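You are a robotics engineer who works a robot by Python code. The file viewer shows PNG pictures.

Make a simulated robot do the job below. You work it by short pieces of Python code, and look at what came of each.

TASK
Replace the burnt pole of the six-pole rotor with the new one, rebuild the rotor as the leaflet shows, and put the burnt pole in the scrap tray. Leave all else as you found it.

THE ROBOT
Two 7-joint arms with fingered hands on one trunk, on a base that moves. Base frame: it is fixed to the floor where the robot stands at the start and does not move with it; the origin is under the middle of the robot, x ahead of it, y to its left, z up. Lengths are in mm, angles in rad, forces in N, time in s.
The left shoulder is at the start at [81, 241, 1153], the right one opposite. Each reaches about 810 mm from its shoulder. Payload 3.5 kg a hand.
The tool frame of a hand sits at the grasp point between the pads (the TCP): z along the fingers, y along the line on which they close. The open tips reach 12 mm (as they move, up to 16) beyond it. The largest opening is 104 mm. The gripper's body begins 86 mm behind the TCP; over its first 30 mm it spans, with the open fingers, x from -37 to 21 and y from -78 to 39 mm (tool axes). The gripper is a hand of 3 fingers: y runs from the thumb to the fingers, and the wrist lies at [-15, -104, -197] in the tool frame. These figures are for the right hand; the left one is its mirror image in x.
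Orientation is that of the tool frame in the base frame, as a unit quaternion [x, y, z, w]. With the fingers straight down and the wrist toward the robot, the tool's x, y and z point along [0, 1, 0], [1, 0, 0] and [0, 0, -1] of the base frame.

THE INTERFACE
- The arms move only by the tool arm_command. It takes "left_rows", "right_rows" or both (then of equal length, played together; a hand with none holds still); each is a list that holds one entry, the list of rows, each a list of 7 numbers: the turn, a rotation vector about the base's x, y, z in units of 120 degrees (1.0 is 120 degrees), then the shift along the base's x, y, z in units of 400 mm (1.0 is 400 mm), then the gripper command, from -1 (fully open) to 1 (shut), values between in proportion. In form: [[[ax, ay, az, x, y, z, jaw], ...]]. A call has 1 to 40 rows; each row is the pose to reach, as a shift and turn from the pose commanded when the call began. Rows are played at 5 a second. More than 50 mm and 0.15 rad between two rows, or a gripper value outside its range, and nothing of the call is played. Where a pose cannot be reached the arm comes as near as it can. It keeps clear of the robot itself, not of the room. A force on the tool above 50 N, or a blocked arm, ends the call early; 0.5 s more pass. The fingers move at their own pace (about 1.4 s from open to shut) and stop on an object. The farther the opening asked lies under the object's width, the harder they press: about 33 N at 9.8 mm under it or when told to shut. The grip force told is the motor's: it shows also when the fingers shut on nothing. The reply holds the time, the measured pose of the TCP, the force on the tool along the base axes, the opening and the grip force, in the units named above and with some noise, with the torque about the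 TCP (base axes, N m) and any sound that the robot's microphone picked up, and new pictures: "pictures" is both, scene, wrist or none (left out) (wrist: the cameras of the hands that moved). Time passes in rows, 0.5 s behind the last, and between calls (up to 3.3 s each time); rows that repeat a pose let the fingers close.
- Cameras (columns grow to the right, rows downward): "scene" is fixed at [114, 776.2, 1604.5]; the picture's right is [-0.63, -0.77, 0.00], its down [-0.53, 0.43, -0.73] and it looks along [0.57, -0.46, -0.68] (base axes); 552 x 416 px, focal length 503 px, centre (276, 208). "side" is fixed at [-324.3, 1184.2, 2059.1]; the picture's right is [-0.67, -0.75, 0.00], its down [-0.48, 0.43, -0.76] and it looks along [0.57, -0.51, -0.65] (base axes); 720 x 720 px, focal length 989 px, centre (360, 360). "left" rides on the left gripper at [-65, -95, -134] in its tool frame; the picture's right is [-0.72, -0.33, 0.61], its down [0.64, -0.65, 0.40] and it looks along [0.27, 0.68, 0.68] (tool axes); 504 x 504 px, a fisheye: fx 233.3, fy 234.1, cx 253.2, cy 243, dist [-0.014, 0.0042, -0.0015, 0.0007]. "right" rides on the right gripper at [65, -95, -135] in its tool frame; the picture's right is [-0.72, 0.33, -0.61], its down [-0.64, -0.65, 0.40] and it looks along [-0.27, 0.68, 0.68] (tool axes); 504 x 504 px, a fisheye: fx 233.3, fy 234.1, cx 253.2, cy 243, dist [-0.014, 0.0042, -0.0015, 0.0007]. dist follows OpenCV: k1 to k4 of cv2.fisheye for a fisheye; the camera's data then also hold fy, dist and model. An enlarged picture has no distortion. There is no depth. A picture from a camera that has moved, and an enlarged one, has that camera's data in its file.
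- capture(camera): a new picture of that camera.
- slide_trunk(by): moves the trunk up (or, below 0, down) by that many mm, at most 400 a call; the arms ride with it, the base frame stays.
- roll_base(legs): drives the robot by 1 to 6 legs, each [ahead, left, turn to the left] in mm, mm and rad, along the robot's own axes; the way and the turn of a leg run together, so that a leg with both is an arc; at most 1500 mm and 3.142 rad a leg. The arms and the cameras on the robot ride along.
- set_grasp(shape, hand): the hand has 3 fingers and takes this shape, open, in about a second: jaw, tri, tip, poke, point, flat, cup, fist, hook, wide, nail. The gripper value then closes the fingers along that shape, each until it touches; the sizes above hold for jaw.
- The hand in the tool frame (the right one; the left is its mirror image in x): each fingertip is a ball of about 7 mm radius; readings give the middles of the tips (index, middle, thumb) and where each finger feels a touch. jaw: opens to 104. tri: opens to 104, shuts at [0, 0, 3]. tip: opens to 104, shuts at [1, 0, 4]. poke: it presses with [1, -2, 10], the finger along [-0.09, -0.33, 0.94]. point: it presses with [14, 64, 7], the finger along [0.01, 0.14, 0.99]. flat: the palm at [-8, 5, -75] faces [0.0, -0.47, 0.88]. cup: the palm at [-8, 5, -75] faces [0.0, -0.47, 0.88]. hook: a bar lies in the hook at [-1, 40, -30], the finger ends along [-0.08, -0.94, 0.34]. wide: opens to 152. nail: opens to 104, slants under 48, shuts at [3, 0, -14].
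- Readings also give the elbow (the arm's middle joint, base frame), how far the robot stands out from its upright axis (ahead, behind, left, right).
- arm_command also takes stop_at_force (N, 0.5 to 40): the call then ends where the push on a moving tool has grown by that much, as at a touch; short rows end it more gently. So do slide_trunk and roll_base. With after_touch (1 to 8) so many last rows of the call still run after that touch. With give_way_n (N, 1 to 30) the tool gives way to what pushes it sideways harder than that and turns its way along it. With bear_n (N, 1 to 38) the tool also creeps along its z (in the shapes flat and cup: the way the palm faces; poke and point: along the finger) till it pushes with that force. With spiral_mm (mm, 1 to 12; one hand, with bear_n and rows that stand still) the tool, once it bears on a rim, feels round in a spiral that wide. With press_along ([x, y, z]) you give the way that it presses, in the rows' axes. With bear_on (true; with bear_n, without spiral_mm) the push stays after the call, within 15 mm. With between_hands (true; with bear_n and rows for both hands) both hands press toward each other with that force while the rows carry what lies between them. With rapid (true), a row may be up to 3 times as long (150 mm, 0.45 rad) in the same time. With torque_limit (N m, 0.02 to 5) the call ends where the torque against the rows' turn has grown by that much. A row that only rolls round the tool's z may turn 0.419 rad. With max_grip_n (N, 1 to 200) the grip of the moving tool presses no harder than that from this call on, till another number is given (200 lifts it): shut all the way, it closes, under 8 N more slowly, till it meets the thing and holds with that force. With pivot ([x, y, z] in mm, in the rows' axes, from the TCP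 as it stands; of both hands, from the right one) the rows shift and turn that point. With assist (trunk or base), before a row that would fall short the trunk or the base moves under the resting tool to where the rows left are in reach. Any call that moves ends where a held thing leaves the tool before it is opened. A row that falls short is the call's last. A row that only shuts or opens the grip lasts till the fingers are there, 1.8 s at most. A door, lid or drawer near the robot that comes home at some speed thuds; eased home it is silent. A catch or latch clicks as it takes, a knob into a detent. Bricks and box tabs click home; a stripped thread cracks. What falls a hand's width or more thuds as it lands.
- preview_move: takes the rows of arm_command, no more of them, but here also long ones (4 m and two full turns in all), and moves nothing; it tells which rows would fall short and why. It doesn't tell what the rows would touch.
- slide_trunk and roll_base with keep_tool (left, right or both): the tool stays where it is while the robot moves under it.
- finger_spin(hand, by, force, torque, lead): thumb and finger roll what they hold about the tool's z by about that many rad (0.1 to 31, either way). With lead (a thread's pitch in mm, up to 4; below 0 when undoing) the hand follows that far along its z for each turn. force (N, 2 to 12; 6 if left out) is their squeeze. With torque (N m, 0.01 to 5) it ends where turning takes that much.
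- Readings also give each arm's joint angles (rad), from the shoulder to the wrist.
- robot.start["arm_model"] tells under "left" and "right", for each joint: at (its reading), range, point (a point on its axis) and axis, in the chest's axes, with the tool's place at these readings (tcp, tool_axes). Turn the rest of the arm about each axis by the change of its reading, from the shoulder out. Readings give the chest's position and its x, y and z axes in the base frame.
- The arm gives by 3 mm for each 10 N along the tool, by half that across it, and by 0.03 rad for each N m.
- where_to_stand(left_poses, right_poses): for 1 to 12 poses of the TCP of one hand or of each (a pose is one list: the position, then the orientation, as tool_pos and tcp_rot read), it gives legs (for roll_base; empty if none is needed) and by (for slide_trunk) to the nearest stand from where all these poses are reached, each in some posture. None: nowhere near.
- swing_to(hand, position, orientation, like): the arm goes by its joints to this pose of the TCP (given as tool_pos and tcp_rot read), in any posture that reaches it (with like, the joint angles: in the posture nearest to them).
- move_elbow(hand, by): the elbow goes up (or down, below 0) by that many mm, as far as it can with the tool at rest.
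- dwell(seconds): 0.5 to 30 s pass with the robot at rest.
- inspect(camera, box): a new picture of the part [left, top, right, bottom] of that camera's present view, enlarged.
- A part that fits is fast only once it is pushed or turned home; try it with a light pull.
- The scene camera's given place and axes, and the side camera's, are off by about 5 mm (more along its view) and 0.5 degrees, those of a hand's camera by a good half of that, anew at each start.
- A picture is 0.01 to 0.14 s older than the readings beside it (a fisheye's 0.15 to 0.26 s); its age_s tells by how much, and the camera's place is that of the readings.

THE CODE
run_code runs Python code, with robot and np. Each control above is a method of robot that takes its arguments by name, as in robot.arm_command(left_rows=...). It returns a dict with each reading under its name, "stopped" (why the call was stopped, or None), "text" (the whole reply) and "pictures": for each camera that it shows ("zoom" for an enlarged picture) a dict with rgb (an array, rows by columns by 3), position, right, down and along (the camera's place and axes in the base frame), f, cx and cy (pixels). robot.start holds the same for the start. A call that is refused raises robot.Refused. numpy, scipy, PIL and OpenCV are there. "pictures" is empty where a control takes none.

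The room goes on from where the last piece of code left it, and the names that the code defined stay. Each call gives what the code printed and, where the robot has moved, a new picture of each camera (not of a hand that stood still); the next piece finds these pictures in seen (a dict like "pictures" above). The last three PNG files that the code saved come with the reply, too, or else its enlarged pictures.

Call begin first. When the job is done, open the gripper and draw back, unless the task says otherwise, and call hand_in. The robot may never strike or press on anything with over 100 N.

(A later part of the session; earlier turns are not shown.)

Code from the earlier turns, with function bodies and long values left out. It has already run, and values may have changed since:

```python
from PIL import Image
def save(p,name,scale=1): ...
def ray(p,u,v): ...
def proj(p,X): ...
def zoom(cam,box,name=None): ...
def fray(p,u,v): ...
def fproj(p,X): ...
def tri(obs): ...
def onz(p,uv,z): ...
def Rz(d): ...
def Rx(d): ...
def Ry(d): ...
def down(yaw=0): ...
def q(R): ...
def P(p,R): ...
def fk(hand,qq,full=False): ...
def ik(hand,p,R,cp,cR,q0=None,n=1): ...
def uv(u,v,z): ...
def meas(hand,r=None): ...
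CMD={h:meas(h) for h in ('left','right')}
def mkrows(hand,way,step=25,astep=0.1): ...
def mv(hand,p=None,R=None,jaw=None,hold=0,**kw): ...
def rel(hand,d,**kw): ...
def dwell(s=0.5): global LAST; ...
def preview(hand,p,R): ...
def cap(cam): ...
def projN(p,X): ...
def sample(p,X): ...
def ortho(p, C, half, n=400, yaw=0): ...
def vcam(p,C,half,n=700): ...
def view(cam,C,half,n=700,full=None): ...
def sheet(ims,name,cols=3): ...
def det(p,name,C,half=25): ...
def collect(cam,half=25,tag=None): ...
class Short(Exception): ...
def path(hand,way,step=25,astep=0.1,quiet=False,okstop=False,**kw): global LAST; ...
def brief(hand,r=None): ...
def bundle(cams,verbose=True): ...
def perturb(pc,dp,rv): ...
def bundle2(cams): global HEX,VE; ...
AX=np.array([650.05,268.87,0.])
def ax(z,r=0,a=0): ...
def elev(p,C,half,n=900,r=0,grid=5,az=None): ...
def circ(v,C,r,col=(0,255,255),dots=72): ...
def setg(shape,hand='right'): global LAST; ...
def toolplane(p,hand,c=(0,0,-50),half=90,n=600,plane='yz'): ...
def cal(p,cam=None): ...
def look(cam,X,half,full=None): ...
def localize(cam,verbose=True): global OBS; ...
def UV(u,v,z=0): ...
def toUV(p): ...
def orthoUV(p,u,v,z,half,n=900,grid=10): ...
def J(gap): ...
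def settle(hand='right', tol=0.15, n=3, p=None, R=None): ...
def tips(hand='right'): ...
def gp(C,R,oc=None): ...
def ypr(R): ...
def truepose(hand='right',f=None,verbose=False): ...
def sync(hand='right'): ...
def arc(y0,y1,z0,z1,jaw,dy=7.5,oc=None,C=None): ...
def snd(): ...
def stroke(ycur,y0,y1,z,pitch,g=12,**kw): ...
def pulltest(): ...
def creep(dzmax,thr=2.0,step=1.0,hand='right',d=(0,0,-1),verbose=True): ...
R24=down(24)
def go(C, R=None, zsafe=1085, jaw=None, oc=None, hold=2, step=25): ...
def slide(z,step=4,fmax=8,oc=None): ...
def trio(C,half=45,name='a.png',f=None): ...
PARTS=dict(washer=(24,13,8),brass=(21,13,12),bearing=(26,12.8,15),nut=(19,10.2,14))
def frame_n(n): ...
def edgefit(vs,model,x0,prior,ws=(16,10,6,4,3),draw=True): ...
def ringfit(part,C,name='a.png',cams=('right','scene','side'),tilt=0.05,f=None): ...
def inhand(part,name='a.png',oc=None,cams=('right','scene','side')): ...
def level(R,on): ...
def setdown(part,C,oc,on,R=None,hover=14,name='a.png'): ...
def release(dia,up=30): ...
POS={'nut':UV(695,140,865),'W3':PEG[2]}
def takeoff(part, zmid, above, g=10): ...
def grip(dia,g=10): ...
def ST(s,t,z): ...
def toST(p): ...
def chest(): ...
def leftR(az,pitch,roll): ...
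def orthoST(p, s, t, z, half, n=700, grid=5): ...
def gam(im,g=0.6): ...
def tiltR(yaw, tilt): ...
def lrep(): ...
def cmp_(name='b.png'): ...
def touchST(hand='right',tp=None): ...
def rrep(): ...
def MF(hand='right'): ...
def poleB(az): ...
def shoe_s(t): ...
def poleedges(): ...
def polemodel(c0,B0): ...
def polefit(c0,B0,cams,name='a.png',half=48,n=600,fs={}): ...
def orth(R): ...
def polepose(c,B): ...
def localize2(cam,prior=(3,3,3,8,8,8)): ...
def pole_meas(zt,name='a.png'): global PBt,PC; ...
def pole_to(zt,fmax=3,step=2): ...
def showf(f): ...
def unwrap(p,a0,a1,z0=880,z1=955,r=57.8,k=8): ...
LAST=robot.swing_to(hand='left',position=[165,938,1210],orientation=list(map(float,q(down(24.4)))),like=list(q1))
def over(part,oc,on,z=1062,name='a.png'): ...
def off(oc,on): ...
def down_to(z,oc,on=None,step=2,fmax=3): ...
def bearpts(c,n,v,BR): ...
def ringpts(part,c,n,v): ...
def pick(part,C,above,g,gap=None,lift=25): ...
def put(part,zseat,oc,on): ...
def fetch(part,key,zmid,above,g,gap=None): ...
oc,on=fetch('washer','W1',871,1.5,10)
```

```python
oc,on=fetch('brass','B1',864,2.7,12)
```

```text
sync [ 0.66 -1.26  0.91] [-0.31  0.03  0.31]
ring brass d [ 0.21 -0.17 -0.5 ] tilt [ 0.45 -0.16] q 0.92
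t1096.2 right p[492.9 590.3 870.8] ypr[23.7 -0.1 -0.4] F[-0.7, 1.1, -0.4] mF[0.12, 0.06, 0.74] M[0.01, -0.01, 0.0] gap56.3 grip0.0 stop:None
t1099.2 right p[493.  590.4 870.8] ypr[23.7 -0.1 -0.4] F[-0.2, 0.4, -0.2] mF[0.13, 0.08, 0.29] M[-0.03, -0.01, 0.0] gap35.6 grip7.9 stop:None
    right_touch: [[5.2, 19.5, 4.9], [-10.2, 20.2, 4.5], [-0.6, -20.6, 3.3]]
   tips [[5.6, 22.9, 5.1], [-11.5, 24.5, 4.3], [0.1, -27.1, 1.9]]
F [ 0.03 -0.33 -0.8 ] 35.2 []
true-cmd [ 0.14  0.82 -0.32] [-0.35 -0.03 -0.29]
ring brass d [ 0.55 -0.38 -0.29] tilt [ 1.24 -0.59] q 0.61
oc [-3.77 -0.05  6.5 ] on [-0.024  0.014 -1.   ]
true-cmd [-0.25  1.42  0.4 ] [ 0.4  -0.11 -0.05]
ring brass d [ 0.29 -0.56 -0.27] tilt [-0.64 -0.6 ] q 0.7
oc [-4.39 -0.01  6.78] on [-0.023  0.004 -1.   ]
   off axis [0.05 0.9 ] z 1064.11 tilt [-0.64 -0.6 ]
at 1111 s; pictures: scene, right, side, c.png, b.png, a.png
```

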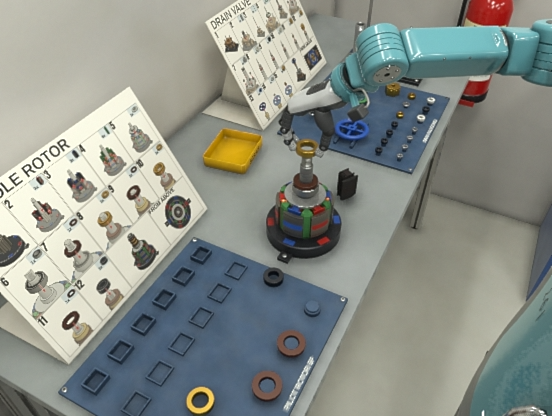

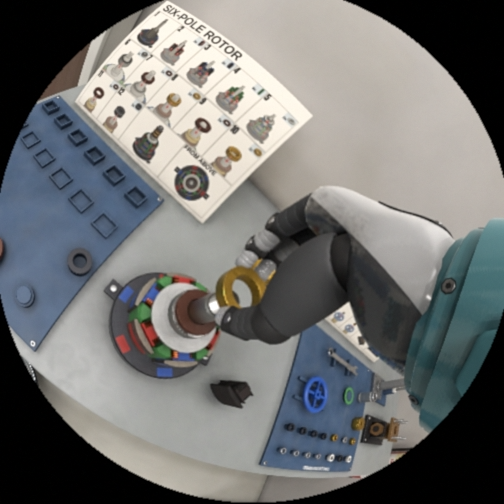

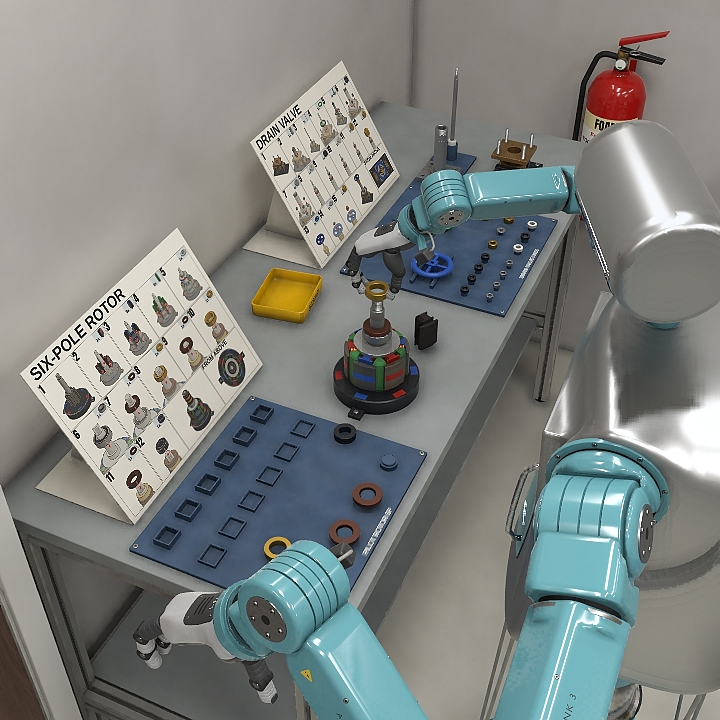

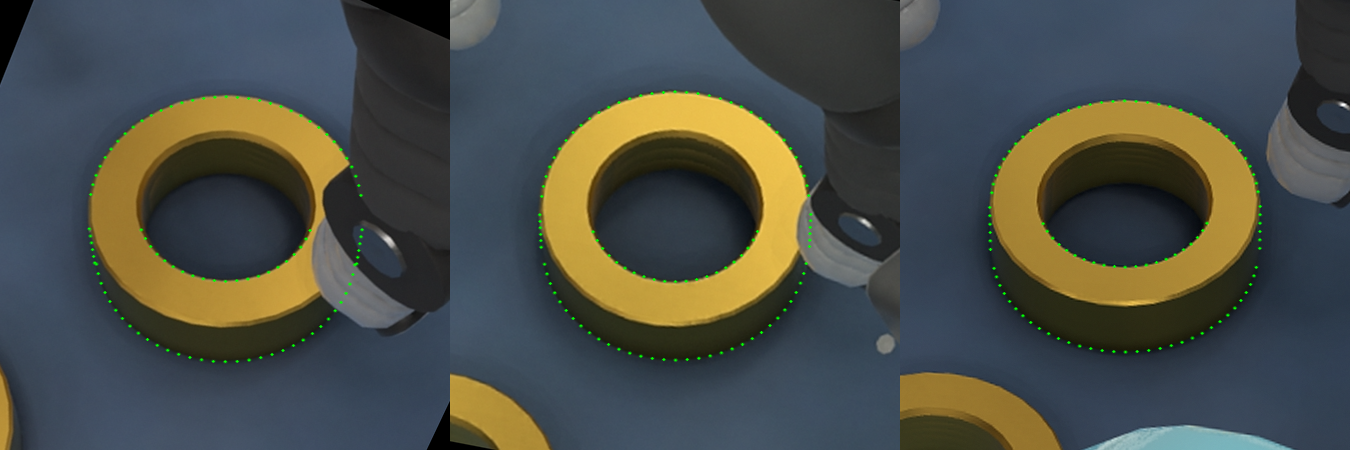

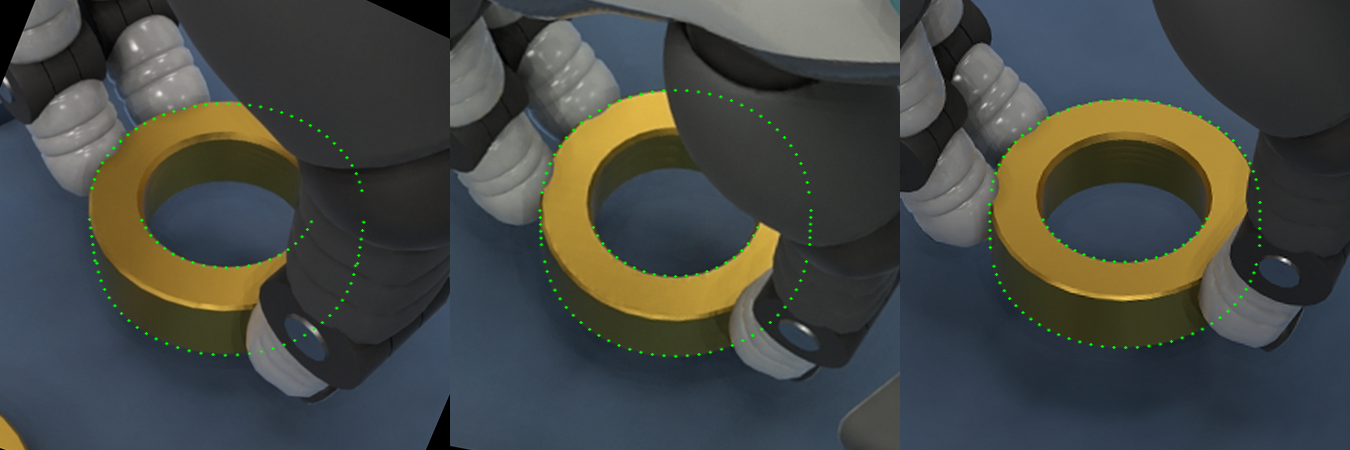

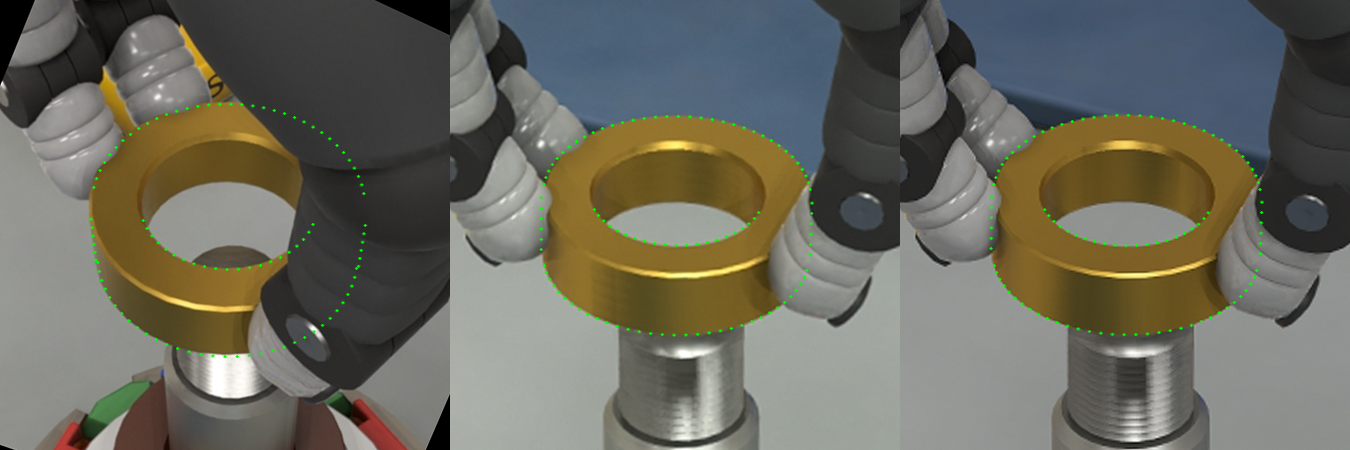

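```python
put('brass',997.3,oc,on)
import shutil;shutil.copy('a.png','d.png')
oc,on=fetch('washer','W2',871,0.8,10)
Image.open('d.png').save('b.png');Image.open('a.png').save('a.png')
```

```text
to 1036.3 F [ 0.01 -0.04 -0.66] None []
true-cmd [-0.07 -1.05 -0.34] [-0.22 -0.03  0.03]
ring brass d [-0.02  0.19  0.8 ] tilt [0.32 0.13] q 0.74
oc [-4.23  0.05  5.98] on [-0.027  0.009 -1.   ]
   off axis [-0.08 -0.88] z 1036.77 tilt [0.32 0.13]
   to 1018 F [-0.28 -0.23 -0.55] None []
   to 999.8 F [-0.25 -0.09 -0.86] None []
creep True f0 [-0.17 -0.19 -0.78] [(1004.7, [0.1, 0.1, 0.1]), (1003.7, [0.5, 0.1, 0.1]), (1002.7, [0.3, 0.4, 1.1]), (1001.7, [0.4, 0.1, 2.1])] []
rest z 995.8 want 997.3
ring brass d [-0.1   0.44 -0.3 ] tilt [ 0.29 -0.43] q 0.85
[] None
sync [-0.27  0.31 -0.34] [ 0.04  0.15 -0.02]
ring washer d [ 0.16 -0.2  -0.27] tilt [ 0.28 -0.27] q 0.92
t1145.3 right p[451.3 476.  874.7] ypr[24.1  0.   0. ] F[-0.9, -0.3, -0.2] mF[0.05, -0.04, 0.16] M[0.01, 0.01, 0.03] gap61.9 grip0.1 stop:None
t1148.3 right p[451.3 476.  874.8] ypr[23.9 -0.1 -0.1] F[0.0, 0.3, 1.1] mF[0.05, -0.1, 0.03] M[0.0, 0.02, -0.02] gap39.6 grip10.4 stop:None
    right_touch: [[4.1, 21.7, 4.1], [-11.1, 21.5, 3.8], [-0.5, -24.6, 3.3]]
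   tips [[6.3, 26.2, 3.8], [-11.0, 26.9, 4.3], [-0.1, -29.7, 2.7]]
F [-0.17  0.04 -0.08] 39.6 []
true-cmd [ 0.15  0.07 -0.11] [ 0.02  0.13 -0.09]
ring washer d [ 0.19 -0.99 -0.84] tilt [0.56 0.76] q 0.67
oc [-4.18 -0.63  5.14] on [ 0.009  0.012 -1.   ]
true-cmd [-0.01 -0.22  0.46] [ 0.04  0.07 -0.  ]
ring washer d [-0.14  0.27  0.29] tilt [-0.18  0.06] q 0.73
oc [-3.87 -0.65  4.85] on [ 0.013  0.009 -1.   ]
   off axis [-0.16  0.06] z 1064.75 tilt [-0.18  0.06]
at 1159 s; pictures: scene, right, side, c.png, b.png, a.png
```

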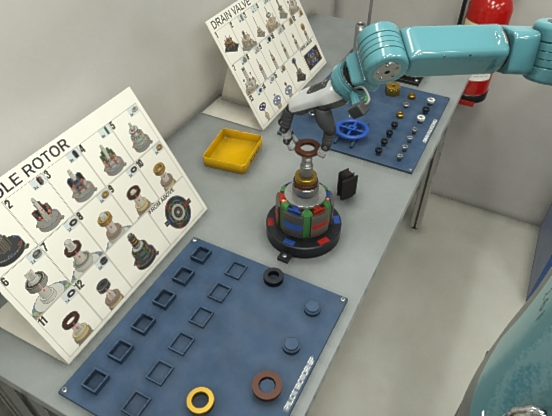

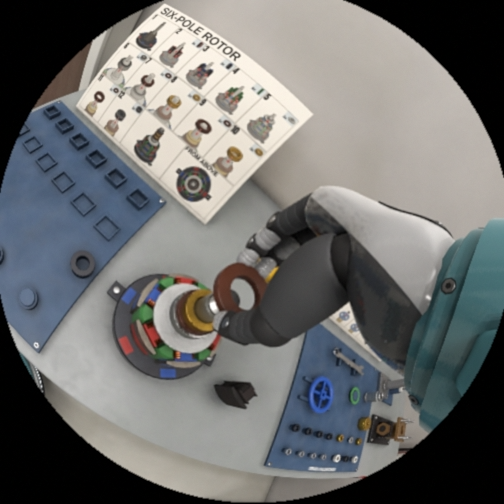

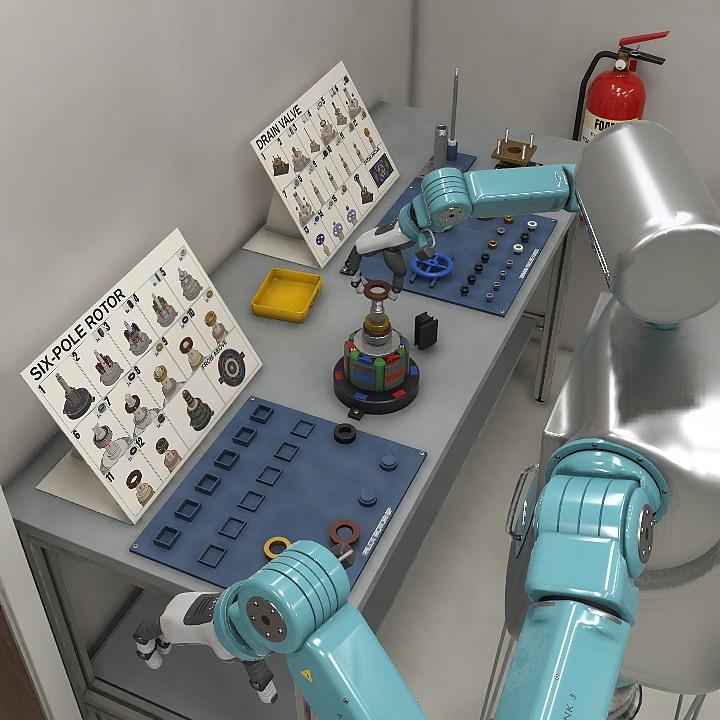

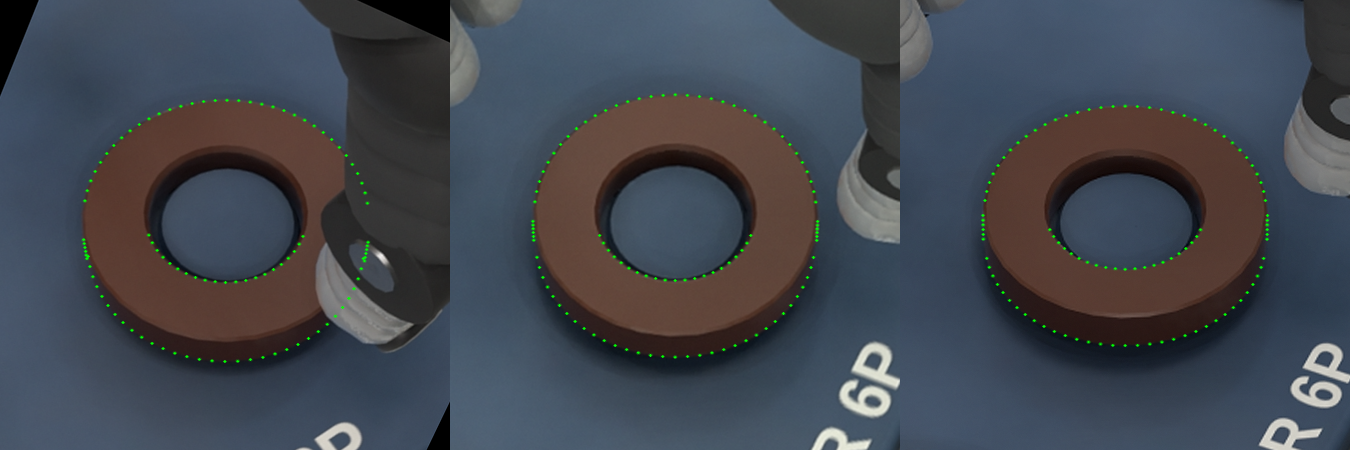

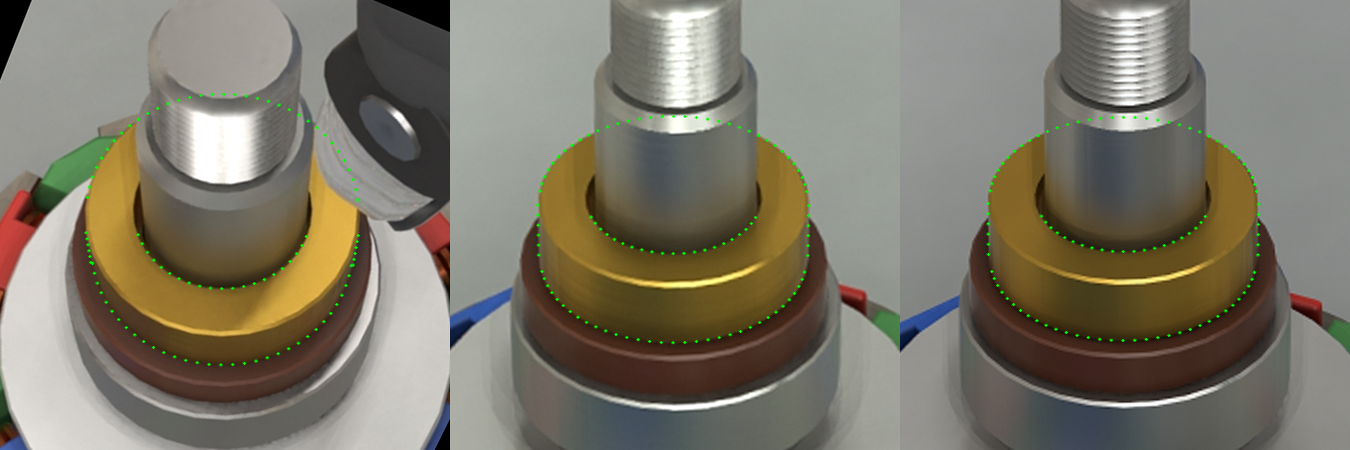

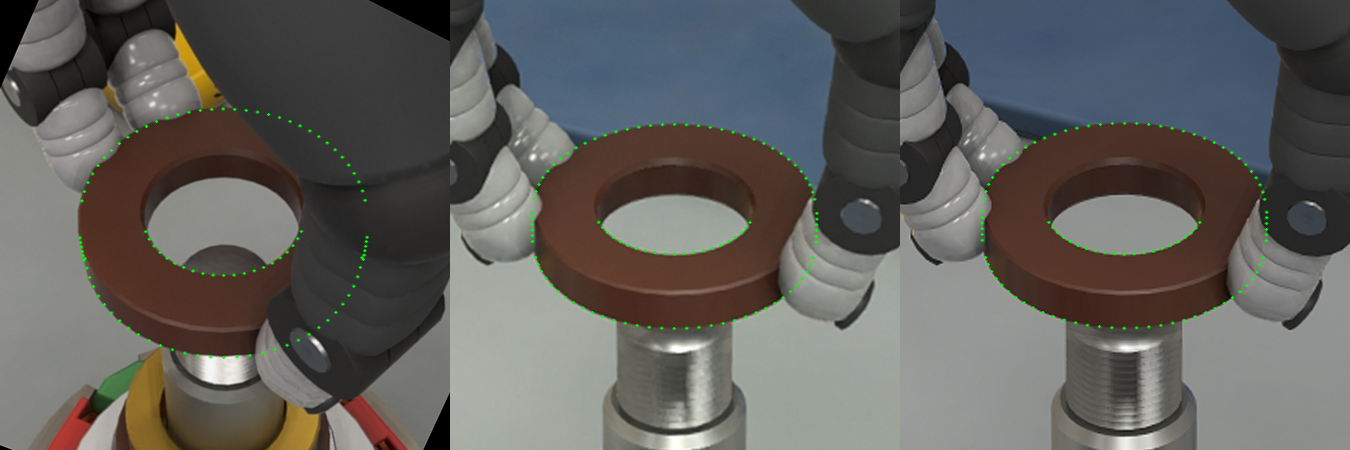

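```python
put('washer',1007.3,oc,on)
C=np.array([*POS['B2'][:2],864.]);go(C+[0,0,40],R24,zsafe=1085,jaw=J(56))
f=localize('right',True);tp=truepose('right',f);print(None if tp is None else (tp[0]-CMD['right'][0]).round(2))
c,n,f=ringfit('brass',C,'c.png',tilt=0.01,f=f);print(toUV(c),LAST['right_elbow'])
c2,n,_=ringfit('brass',C,None,cams=('scene','side'),tilt=0.01)
```

```text
to 1034.3 F [0.17 0.27 0.1 ] None []
true-cmd [-0.07  0.49 -0.  ] [-0.14 -0.27  0.01]
ring washer d [-0.17 -0.15  0.77] tilt [ 0.52 -1.36] q 0.74
oc [-3.94 -0.85  4.08] on [-0.017  0.011 -1.   ]
   off axis [-0.21  0.33] z 1035.08 tilt [ 0.52 -1.36]
   to 1018 F [0.2  0.27 0.07] None []
   to 1009.8 F [-0.39  0.2  -0.53] None []
creep True f0 [ 0.17 -0.05  0.07] [(1012.8, [-0.6, -0.2, -0.2]), (1011.8, [-0.3, 0.3, 0.0]), (1010.8, [-0.1, 0.5, 1.1]), (1009.8, [0.2, 0.3, 2.0])] []
rest z 1005.8 want 1007.3
ring washer d [-0.17 -0.43 -0.46] tilt [ 0.54 -0.48] q 0.85
[] None
loc right ['eBL', 'eFL', 'b0', 'r1'] [ 0.02  0.69  0.79 -0.47 -0.44  0.91] res 0.03
[-0.55 -0.62 -0.59]
ring brass d [ 0.31 -0.08  0.05] tilt [ 0.59 -0.08] q 0.72
[682.128 405.1   864.055] [383.1, 310.7, 1147.3]
ring brass d [ 0.49 -0.28 -0.34] tilt [ 0.47 -0.03] q 0.67
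at 1191 s; pictures: scene, right, side, b.png, a.png, c.png
```

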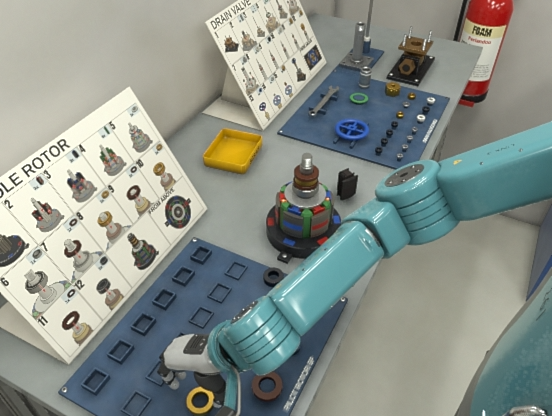

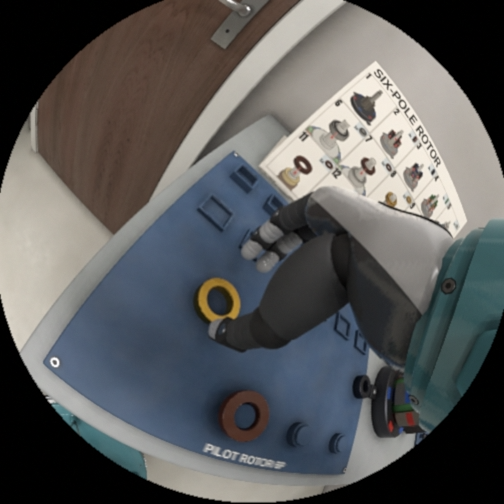

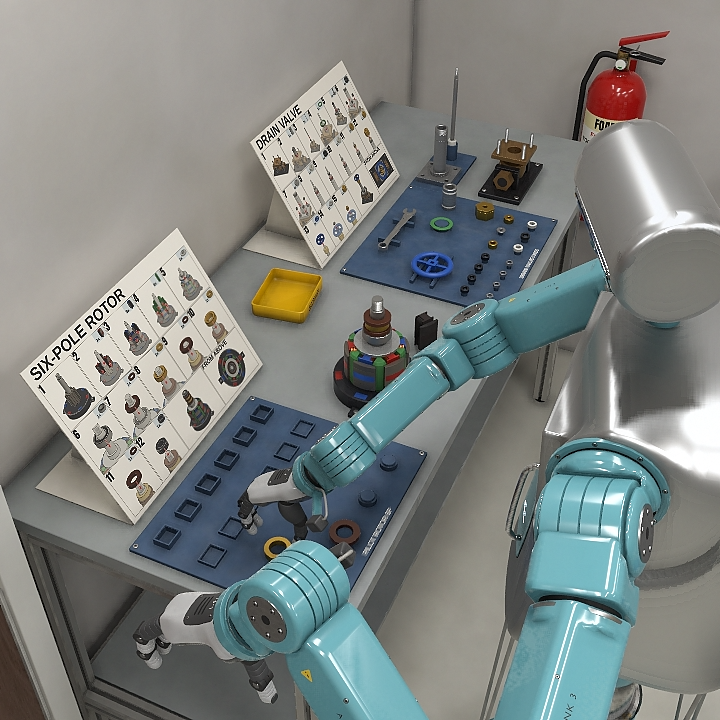

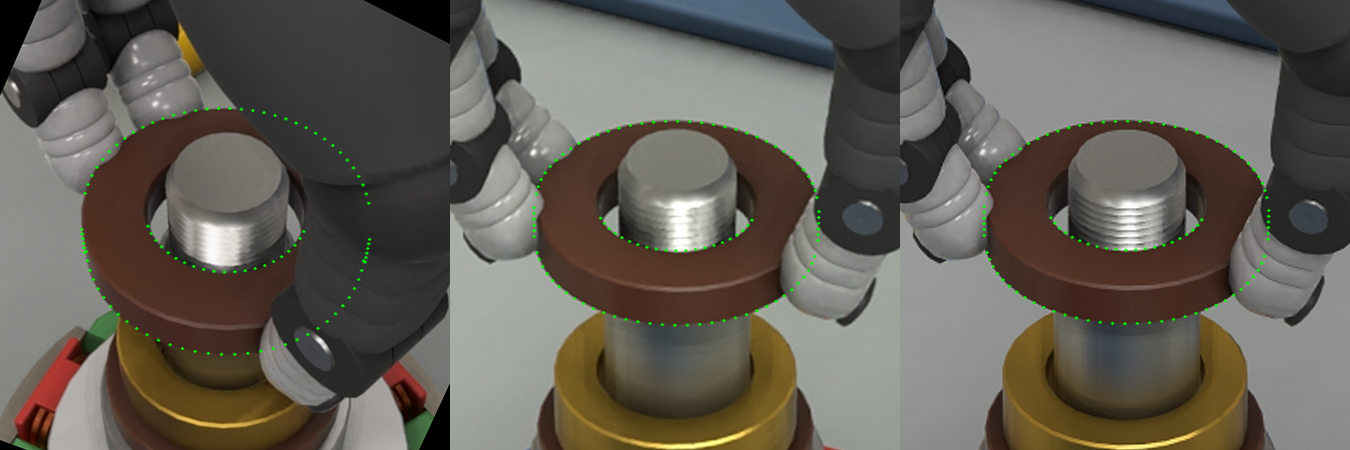

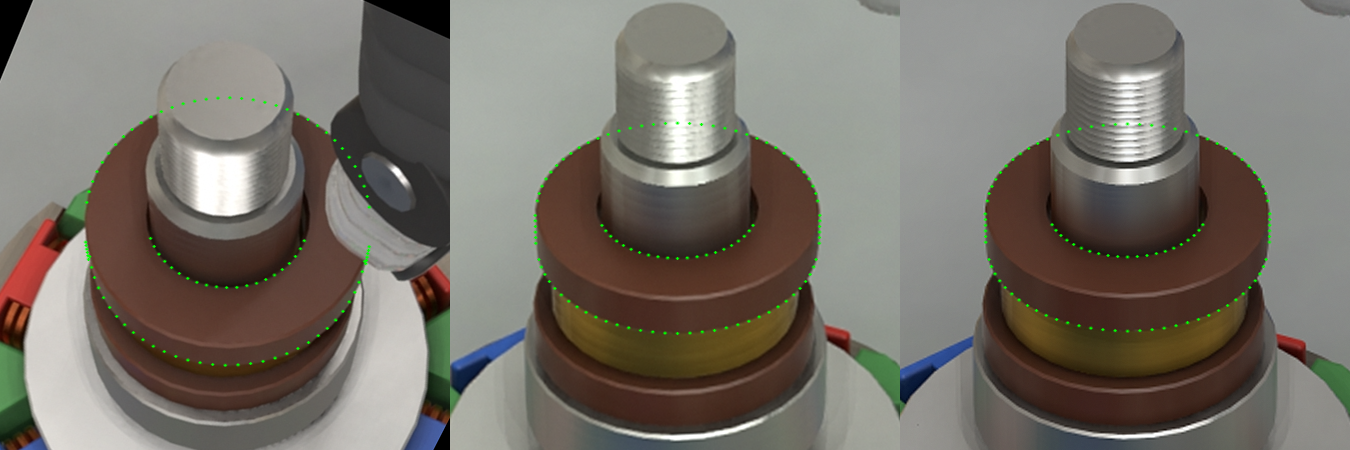

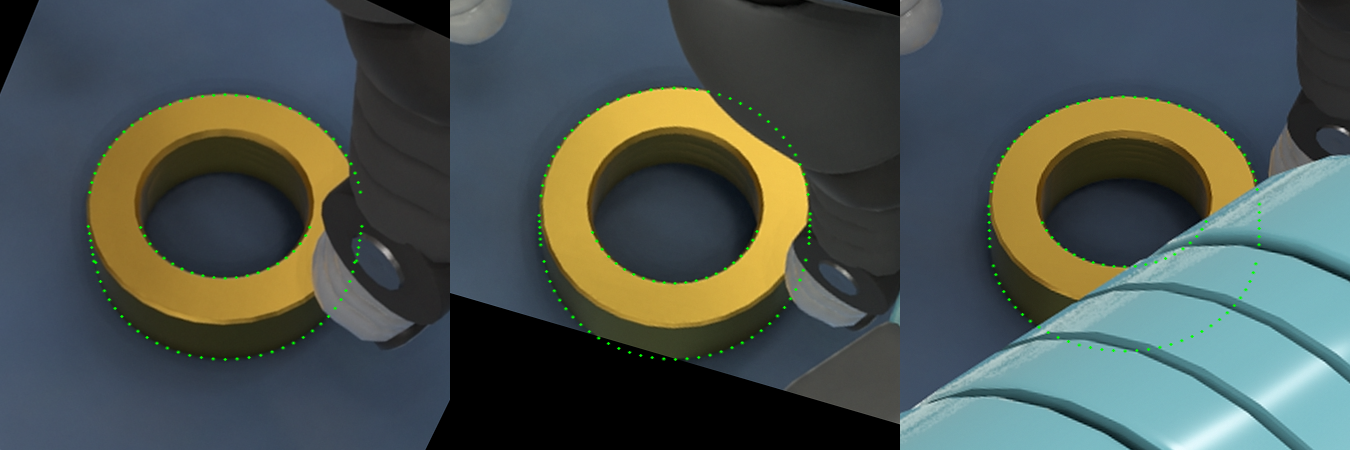

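```python
CMD['right']=tp;C[:2]=c[:2]
oc=pick('brass',C,2.7,12)
oc,on=over('brass',oc+[-0.8,0.3,0],np.array([0,0,-1.]),1064)
```

```text
t1196.5 right p[465.8 646.8 870.1] ypr[24.1 -0.1  0.2] F[-0.2, -1.0, -0.8] mF[0.26, 0.49, 0.33] M[0.01, 0.01, -0.05] gap56.8 grip0.0 stop:None
t1199.4 right p[465.8 646.9 870.1] ypr[24.1 -0.2  0.3] F[1.0, 0.1, -0.7] mF[0.0, -0.2, 0.12] M[0.0, 0.0, 0.02] gap35.7 grip8.0 stop:None
    right_touch: [[4.2, 18.4, 3.9], [-11.7, 18.9, 4.2], [-1.7, -21.4, 2.6]]
   tips [[5.9, 23.4, 4.1], [-12.0, 23.1, 3.8], [0.3, -25.8, 2.7]]
F [ 0.06 -0.15 -0.79] 34.7 []
true-cmd [ 0.35 -0.38  0.4 ] [0.06 0.29 0.13]
ring brass d [-0.16  0.04 -0.44] tilt [ 1.12 -0.27] q 0.77
oc [-3.9  -0.23  6.64] on [-0.009  0.012 -1.   ]
   off axis [ 0.17 -0.33] z 1063.94 tilt [ 1.12 -0.27]
at 1210 s; pictures: scene, right, side, a.png
```

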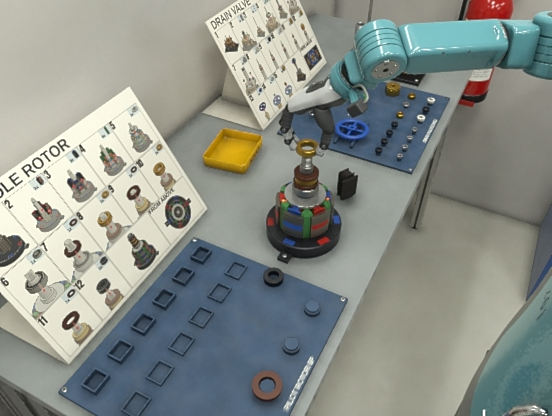

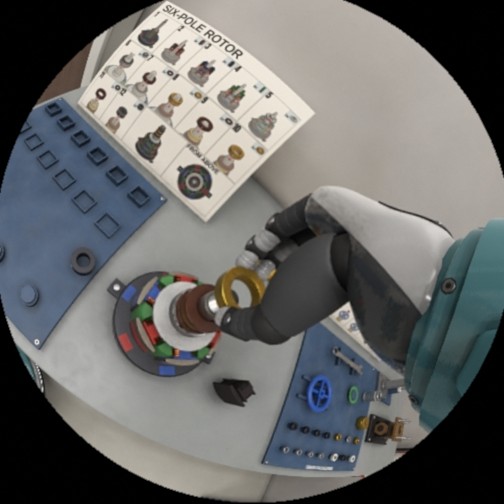

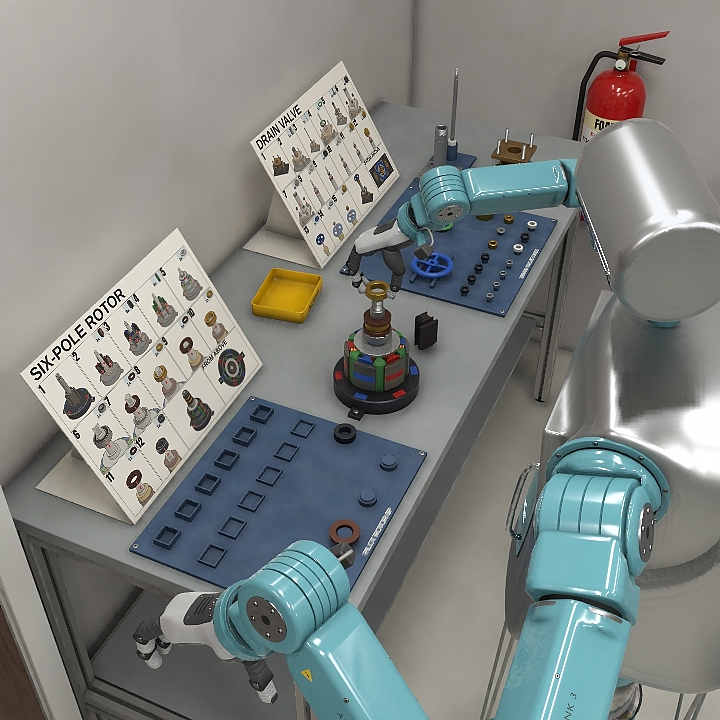

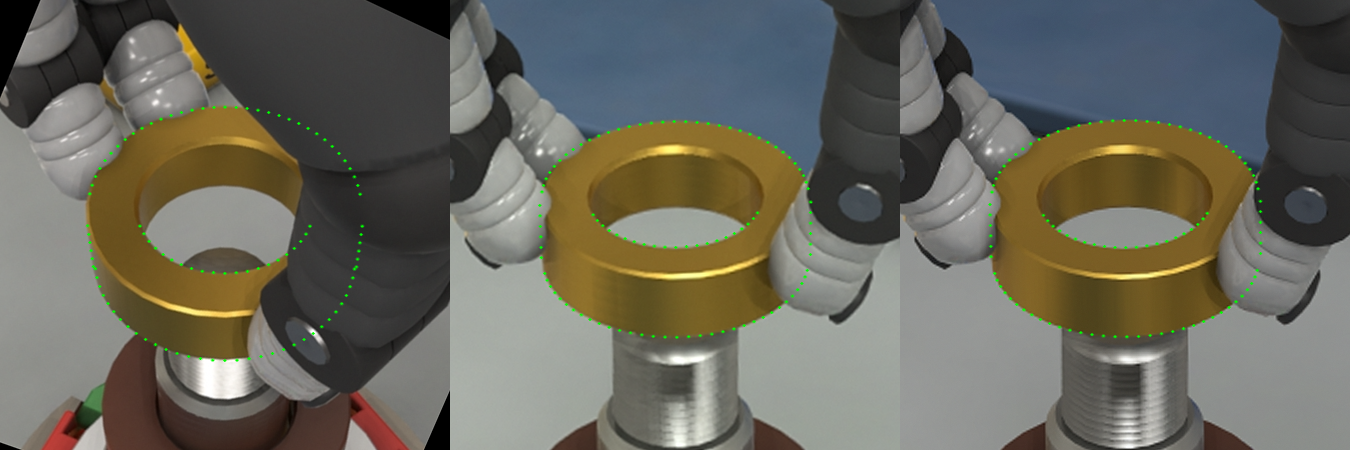

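```python
def put(part,zseat,oc,on):
    H=PARTS[part][2];dia=2*PARTS[part][0]
    if not down_to(max(1027.3+H/2+3,zseat+5),oc,on,step=3): raise Short('a')
    oc,on=inhand(part,'b.png',oc);off(oc,on)
    if not down_to(zseat+2.5,oc,on,step=1.0): raise Short('c')
    hit=creep(6,thr=1.8);z=(CMD['right'][0]+CMD['right'][1]@oc)[2];print('rest z',z,'want',zseat)
    if not(hit and z<zseat+0.5): raise Short('not seated')
    rel('right',[0,0,0.6],hold=1,quiet=True)
    mv('right',jaw=J(dia+14),hold=4,quiet=True)
    r=mv('right',gp(ax(1075),R24),R24,step=8,hold=2,stop_at_force=5,quiet=True)
    c,n,f=ringfit(part,ax(zseat),'a.png',tilt=0.02);print(snd(),r['stopped'])
put('brass',1017.3,oc,on)
shutil.copy('a.png','d.png')
oc,on=fetch('washer','W3',871,0.8,10)
Image.open('d.png').save('b.png');Image.open('a.png').save('a.png')
```

```text
to 1036.3 F [ 0.06 -0.04 -1.29] None []
true-cmd [ 0.19  0.38 -0.3 ] [-0.03  0.01  0.06]
ring brass d [-0.01 -0.17  0.2 ] tilt [-0.42 -0.1 ] q 0.75
oc [-4.06 -0.31  6.44] on [-0.008  0.004 -1.   ]
   off axis [0.18 0.21] z 1036.2 tilt [-0.42 -0.1 ]
   to 1019.8 F [-0.61 -0.19 -0.87] None []
creep True f0 [-0.7  -0.25 -1.09] [(1025.2, [0.3, -0.2, 0.7]), (1024.2, [0.4, 0.6, 0.1]), (1023.2, [0.5, 0.5, 0.5]), (1022.2, [0.3, 0.3, 1.8]), (1021.2, [1.1, -0.0, 3.2])] []
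rest z 1014.7999999999998 want 1017.3
ring brass d [ 0.15  0.47 -0.38] tilt [ 0.53 -0.49] q 0.8
[] None
sync [-0.2  -0.08  0.27] [ 0.07 -0.01 -0.07]
ring washer d [ 0.55  0.12 -0.13] tilt [ 0.21 -0.31] q 0.85
t1244.6 right p[418.3 554.1 875.3] ypr[23.8 -0.2 -0.1] F[-0.7, 0.0, 0.0] mF[-0.01, 0.05, 0.02] M[-0.01, 0.01, -0.06] gap61.7 grip0.0 stop:None
t1247.6 right p[418.1 554.  875.1] ypr[23.8 -0.2 -0.1] F[0.0, 0.8, -1.0] mF[-0.11, 0.1, 0.03] M[0.02, 0.0, 0.0] gap40.0 grip9.9 stop:None
    right_touch: [[4.0, 20.2, 3.9], [-9.9, 21.6, 4.4], [-0.6, -23.8, 2.6]]
   tips [[6.2, 26.0, 4.1], [-11.3, 26.7, 4.2], [0.4, -30.4, 3.6]]
F [ 0.11 -0.3  -0.14] 40.0 []
true-cmd [ 0.52  0.13 -0.07] [ 0.05 -0.06 -0.16]
ring washer d [-0.35 -0.9  -0.11] tilt [0.49 0.15] q 0.7
oc [-3.88 -1.09  4.41] on [-0.001  0.01  -1.   ]
true-cmd [0.11 0.15 0.37] [ 0.03 -0.06 -0.05]
ring washer d [ 0.45 -0.15 -0.49] tilt [ 0.41 -0.9 ] q 0.74
oc [-4.2  -0.74  4.9 ] on [-0.018  0.012 -1.   ]
   off axis [0.56 0.01] z 1063.88 tilt [ 0.41 -0.9 ]
at 1260 s; pictures: scene, right, side, c.png, b.png, a.png
```

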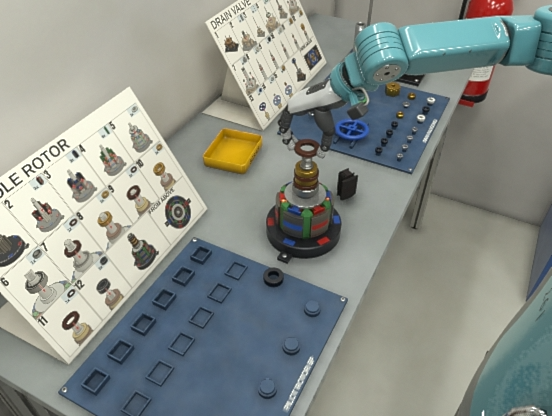

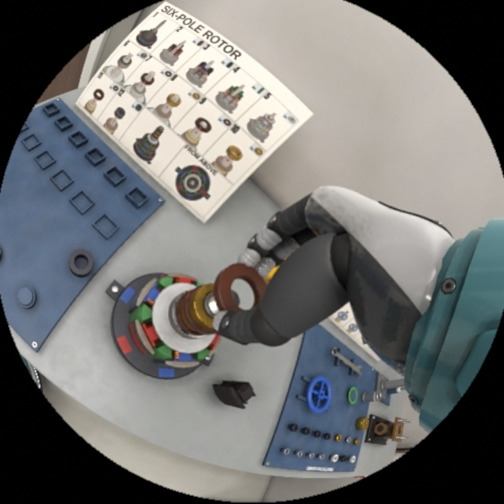

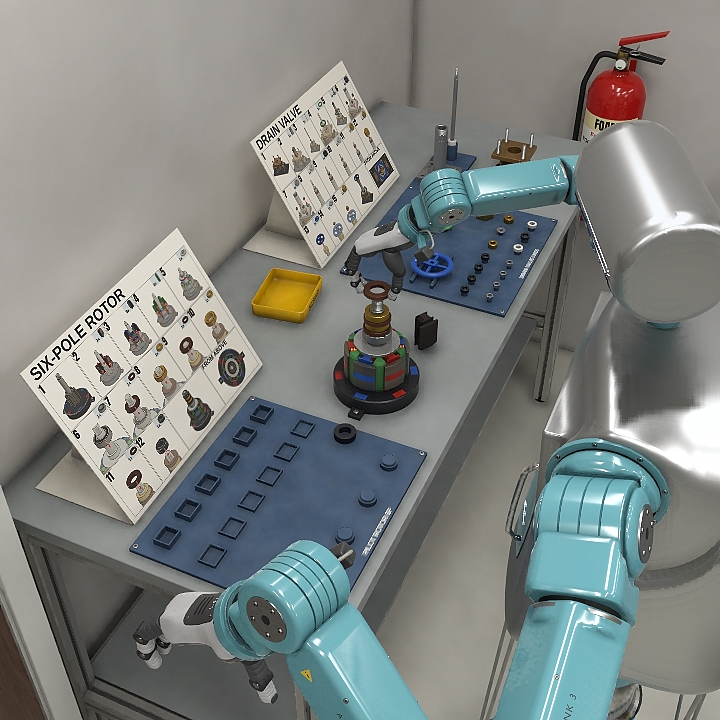

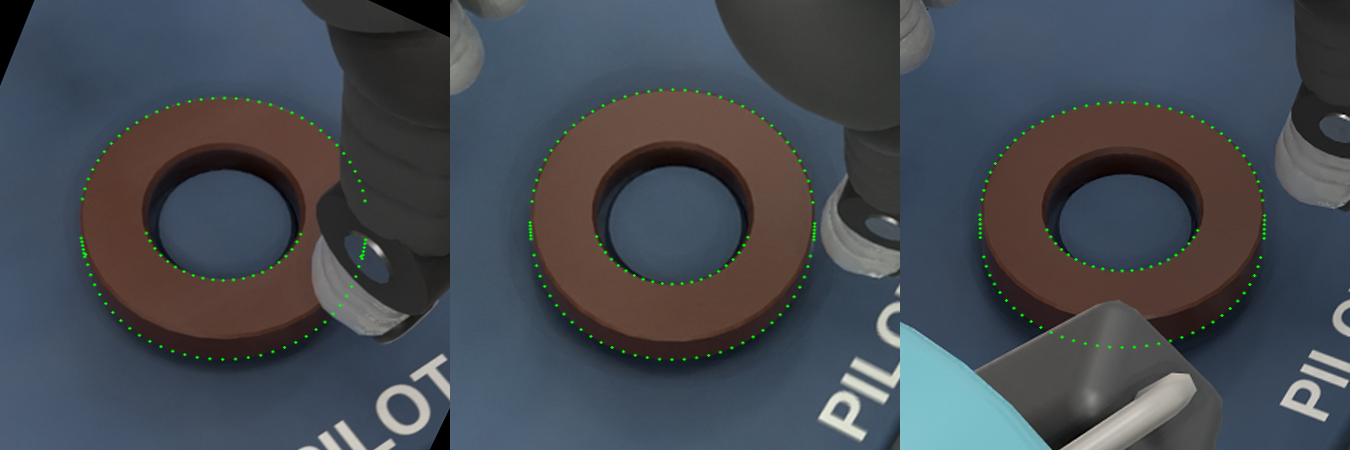

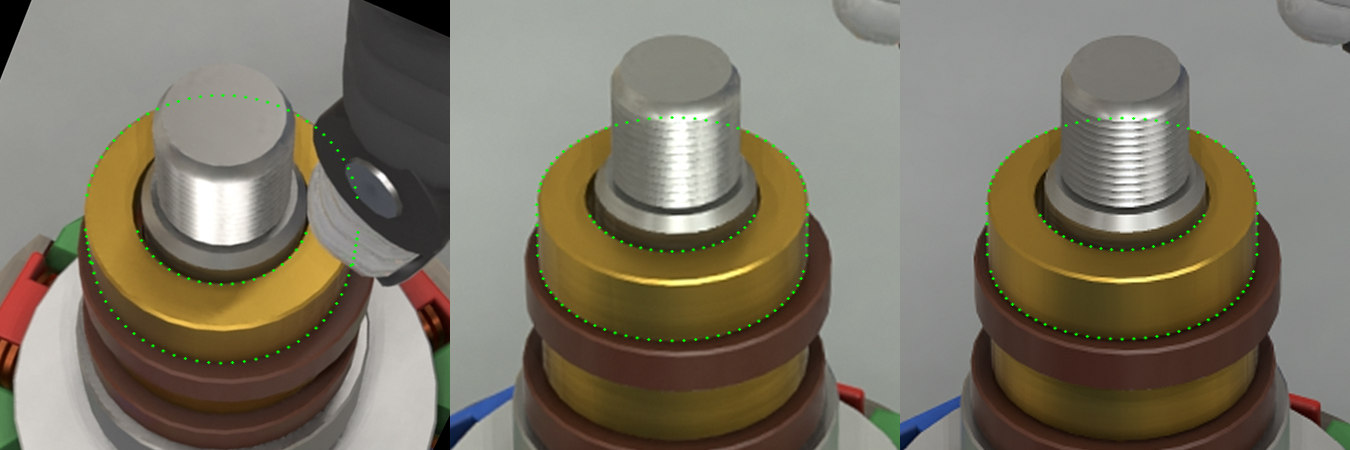

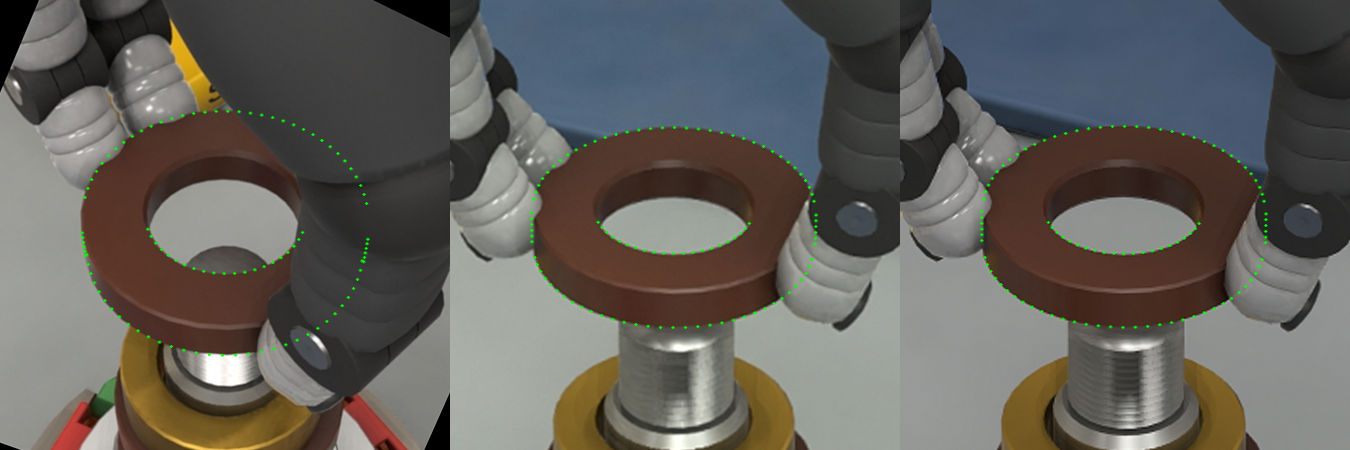

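```python
put('washer',1027.3,oc,on)
print(toUV(AX))
C=np.array([*POS['nut'][:2],865.]);go(C+[0,0,45],R24,zsafe=1085,jaw=J(52));sync()
c,n,f=ringfit('nut',C,'c.png',tilt=0.01);print(toUV(c),toUV(np.array(LAST['right_elbow'])))
```

```text
to 1034.3 F [-0.08 -0.07 -0.18] None []
true-cmd [-0.07  0.54 -0.62] [-0.06 -0.14  0.02]
ring washer d [-0.22 -0.05  0.49] tilt [-0.7   1.99] q 0.67
oc [-4.16 -0.96  4.41] on [ 0.017  0.016 -1.   ]
   off axis [-0.28  0.49] z 1034.18 tilt [-0.7   1.98]
   to 1029.8 F [-0.06  0.05 -0.03] None []
creep True f0 [-0.45  0.16  0.18] [(1033.3, [0.4, -0.1, -0.5]), (1032.3, [0.3, -0.6, -0.4]), (1031.3, [0.3, -0.0, -0.0]), (1030.3, [0.6, -0.2, 1.2]), (1029.3, [1.0, -0.6, 2.2])] []
rest z 1024.8 want 1027.3
ring washer d [ 0.19 -0.53 -0.58] tilt [ 0.59 -0.55] q 0.85
[] None
[703.37  -11.287   0.   ]
sync [ 0.72 -0.18  0.39] [-0.15  0.26 -0.04]
ring nut d [ 0.83 -0.86 -0.07] tilt [-0.27 -0.18] q 0.74
[695.421 138.877 864.926] [ 429.641  -89.083 1179.   ]
at 1286 s; pictures: scene, right, side, b.png, a.png, c.png
```

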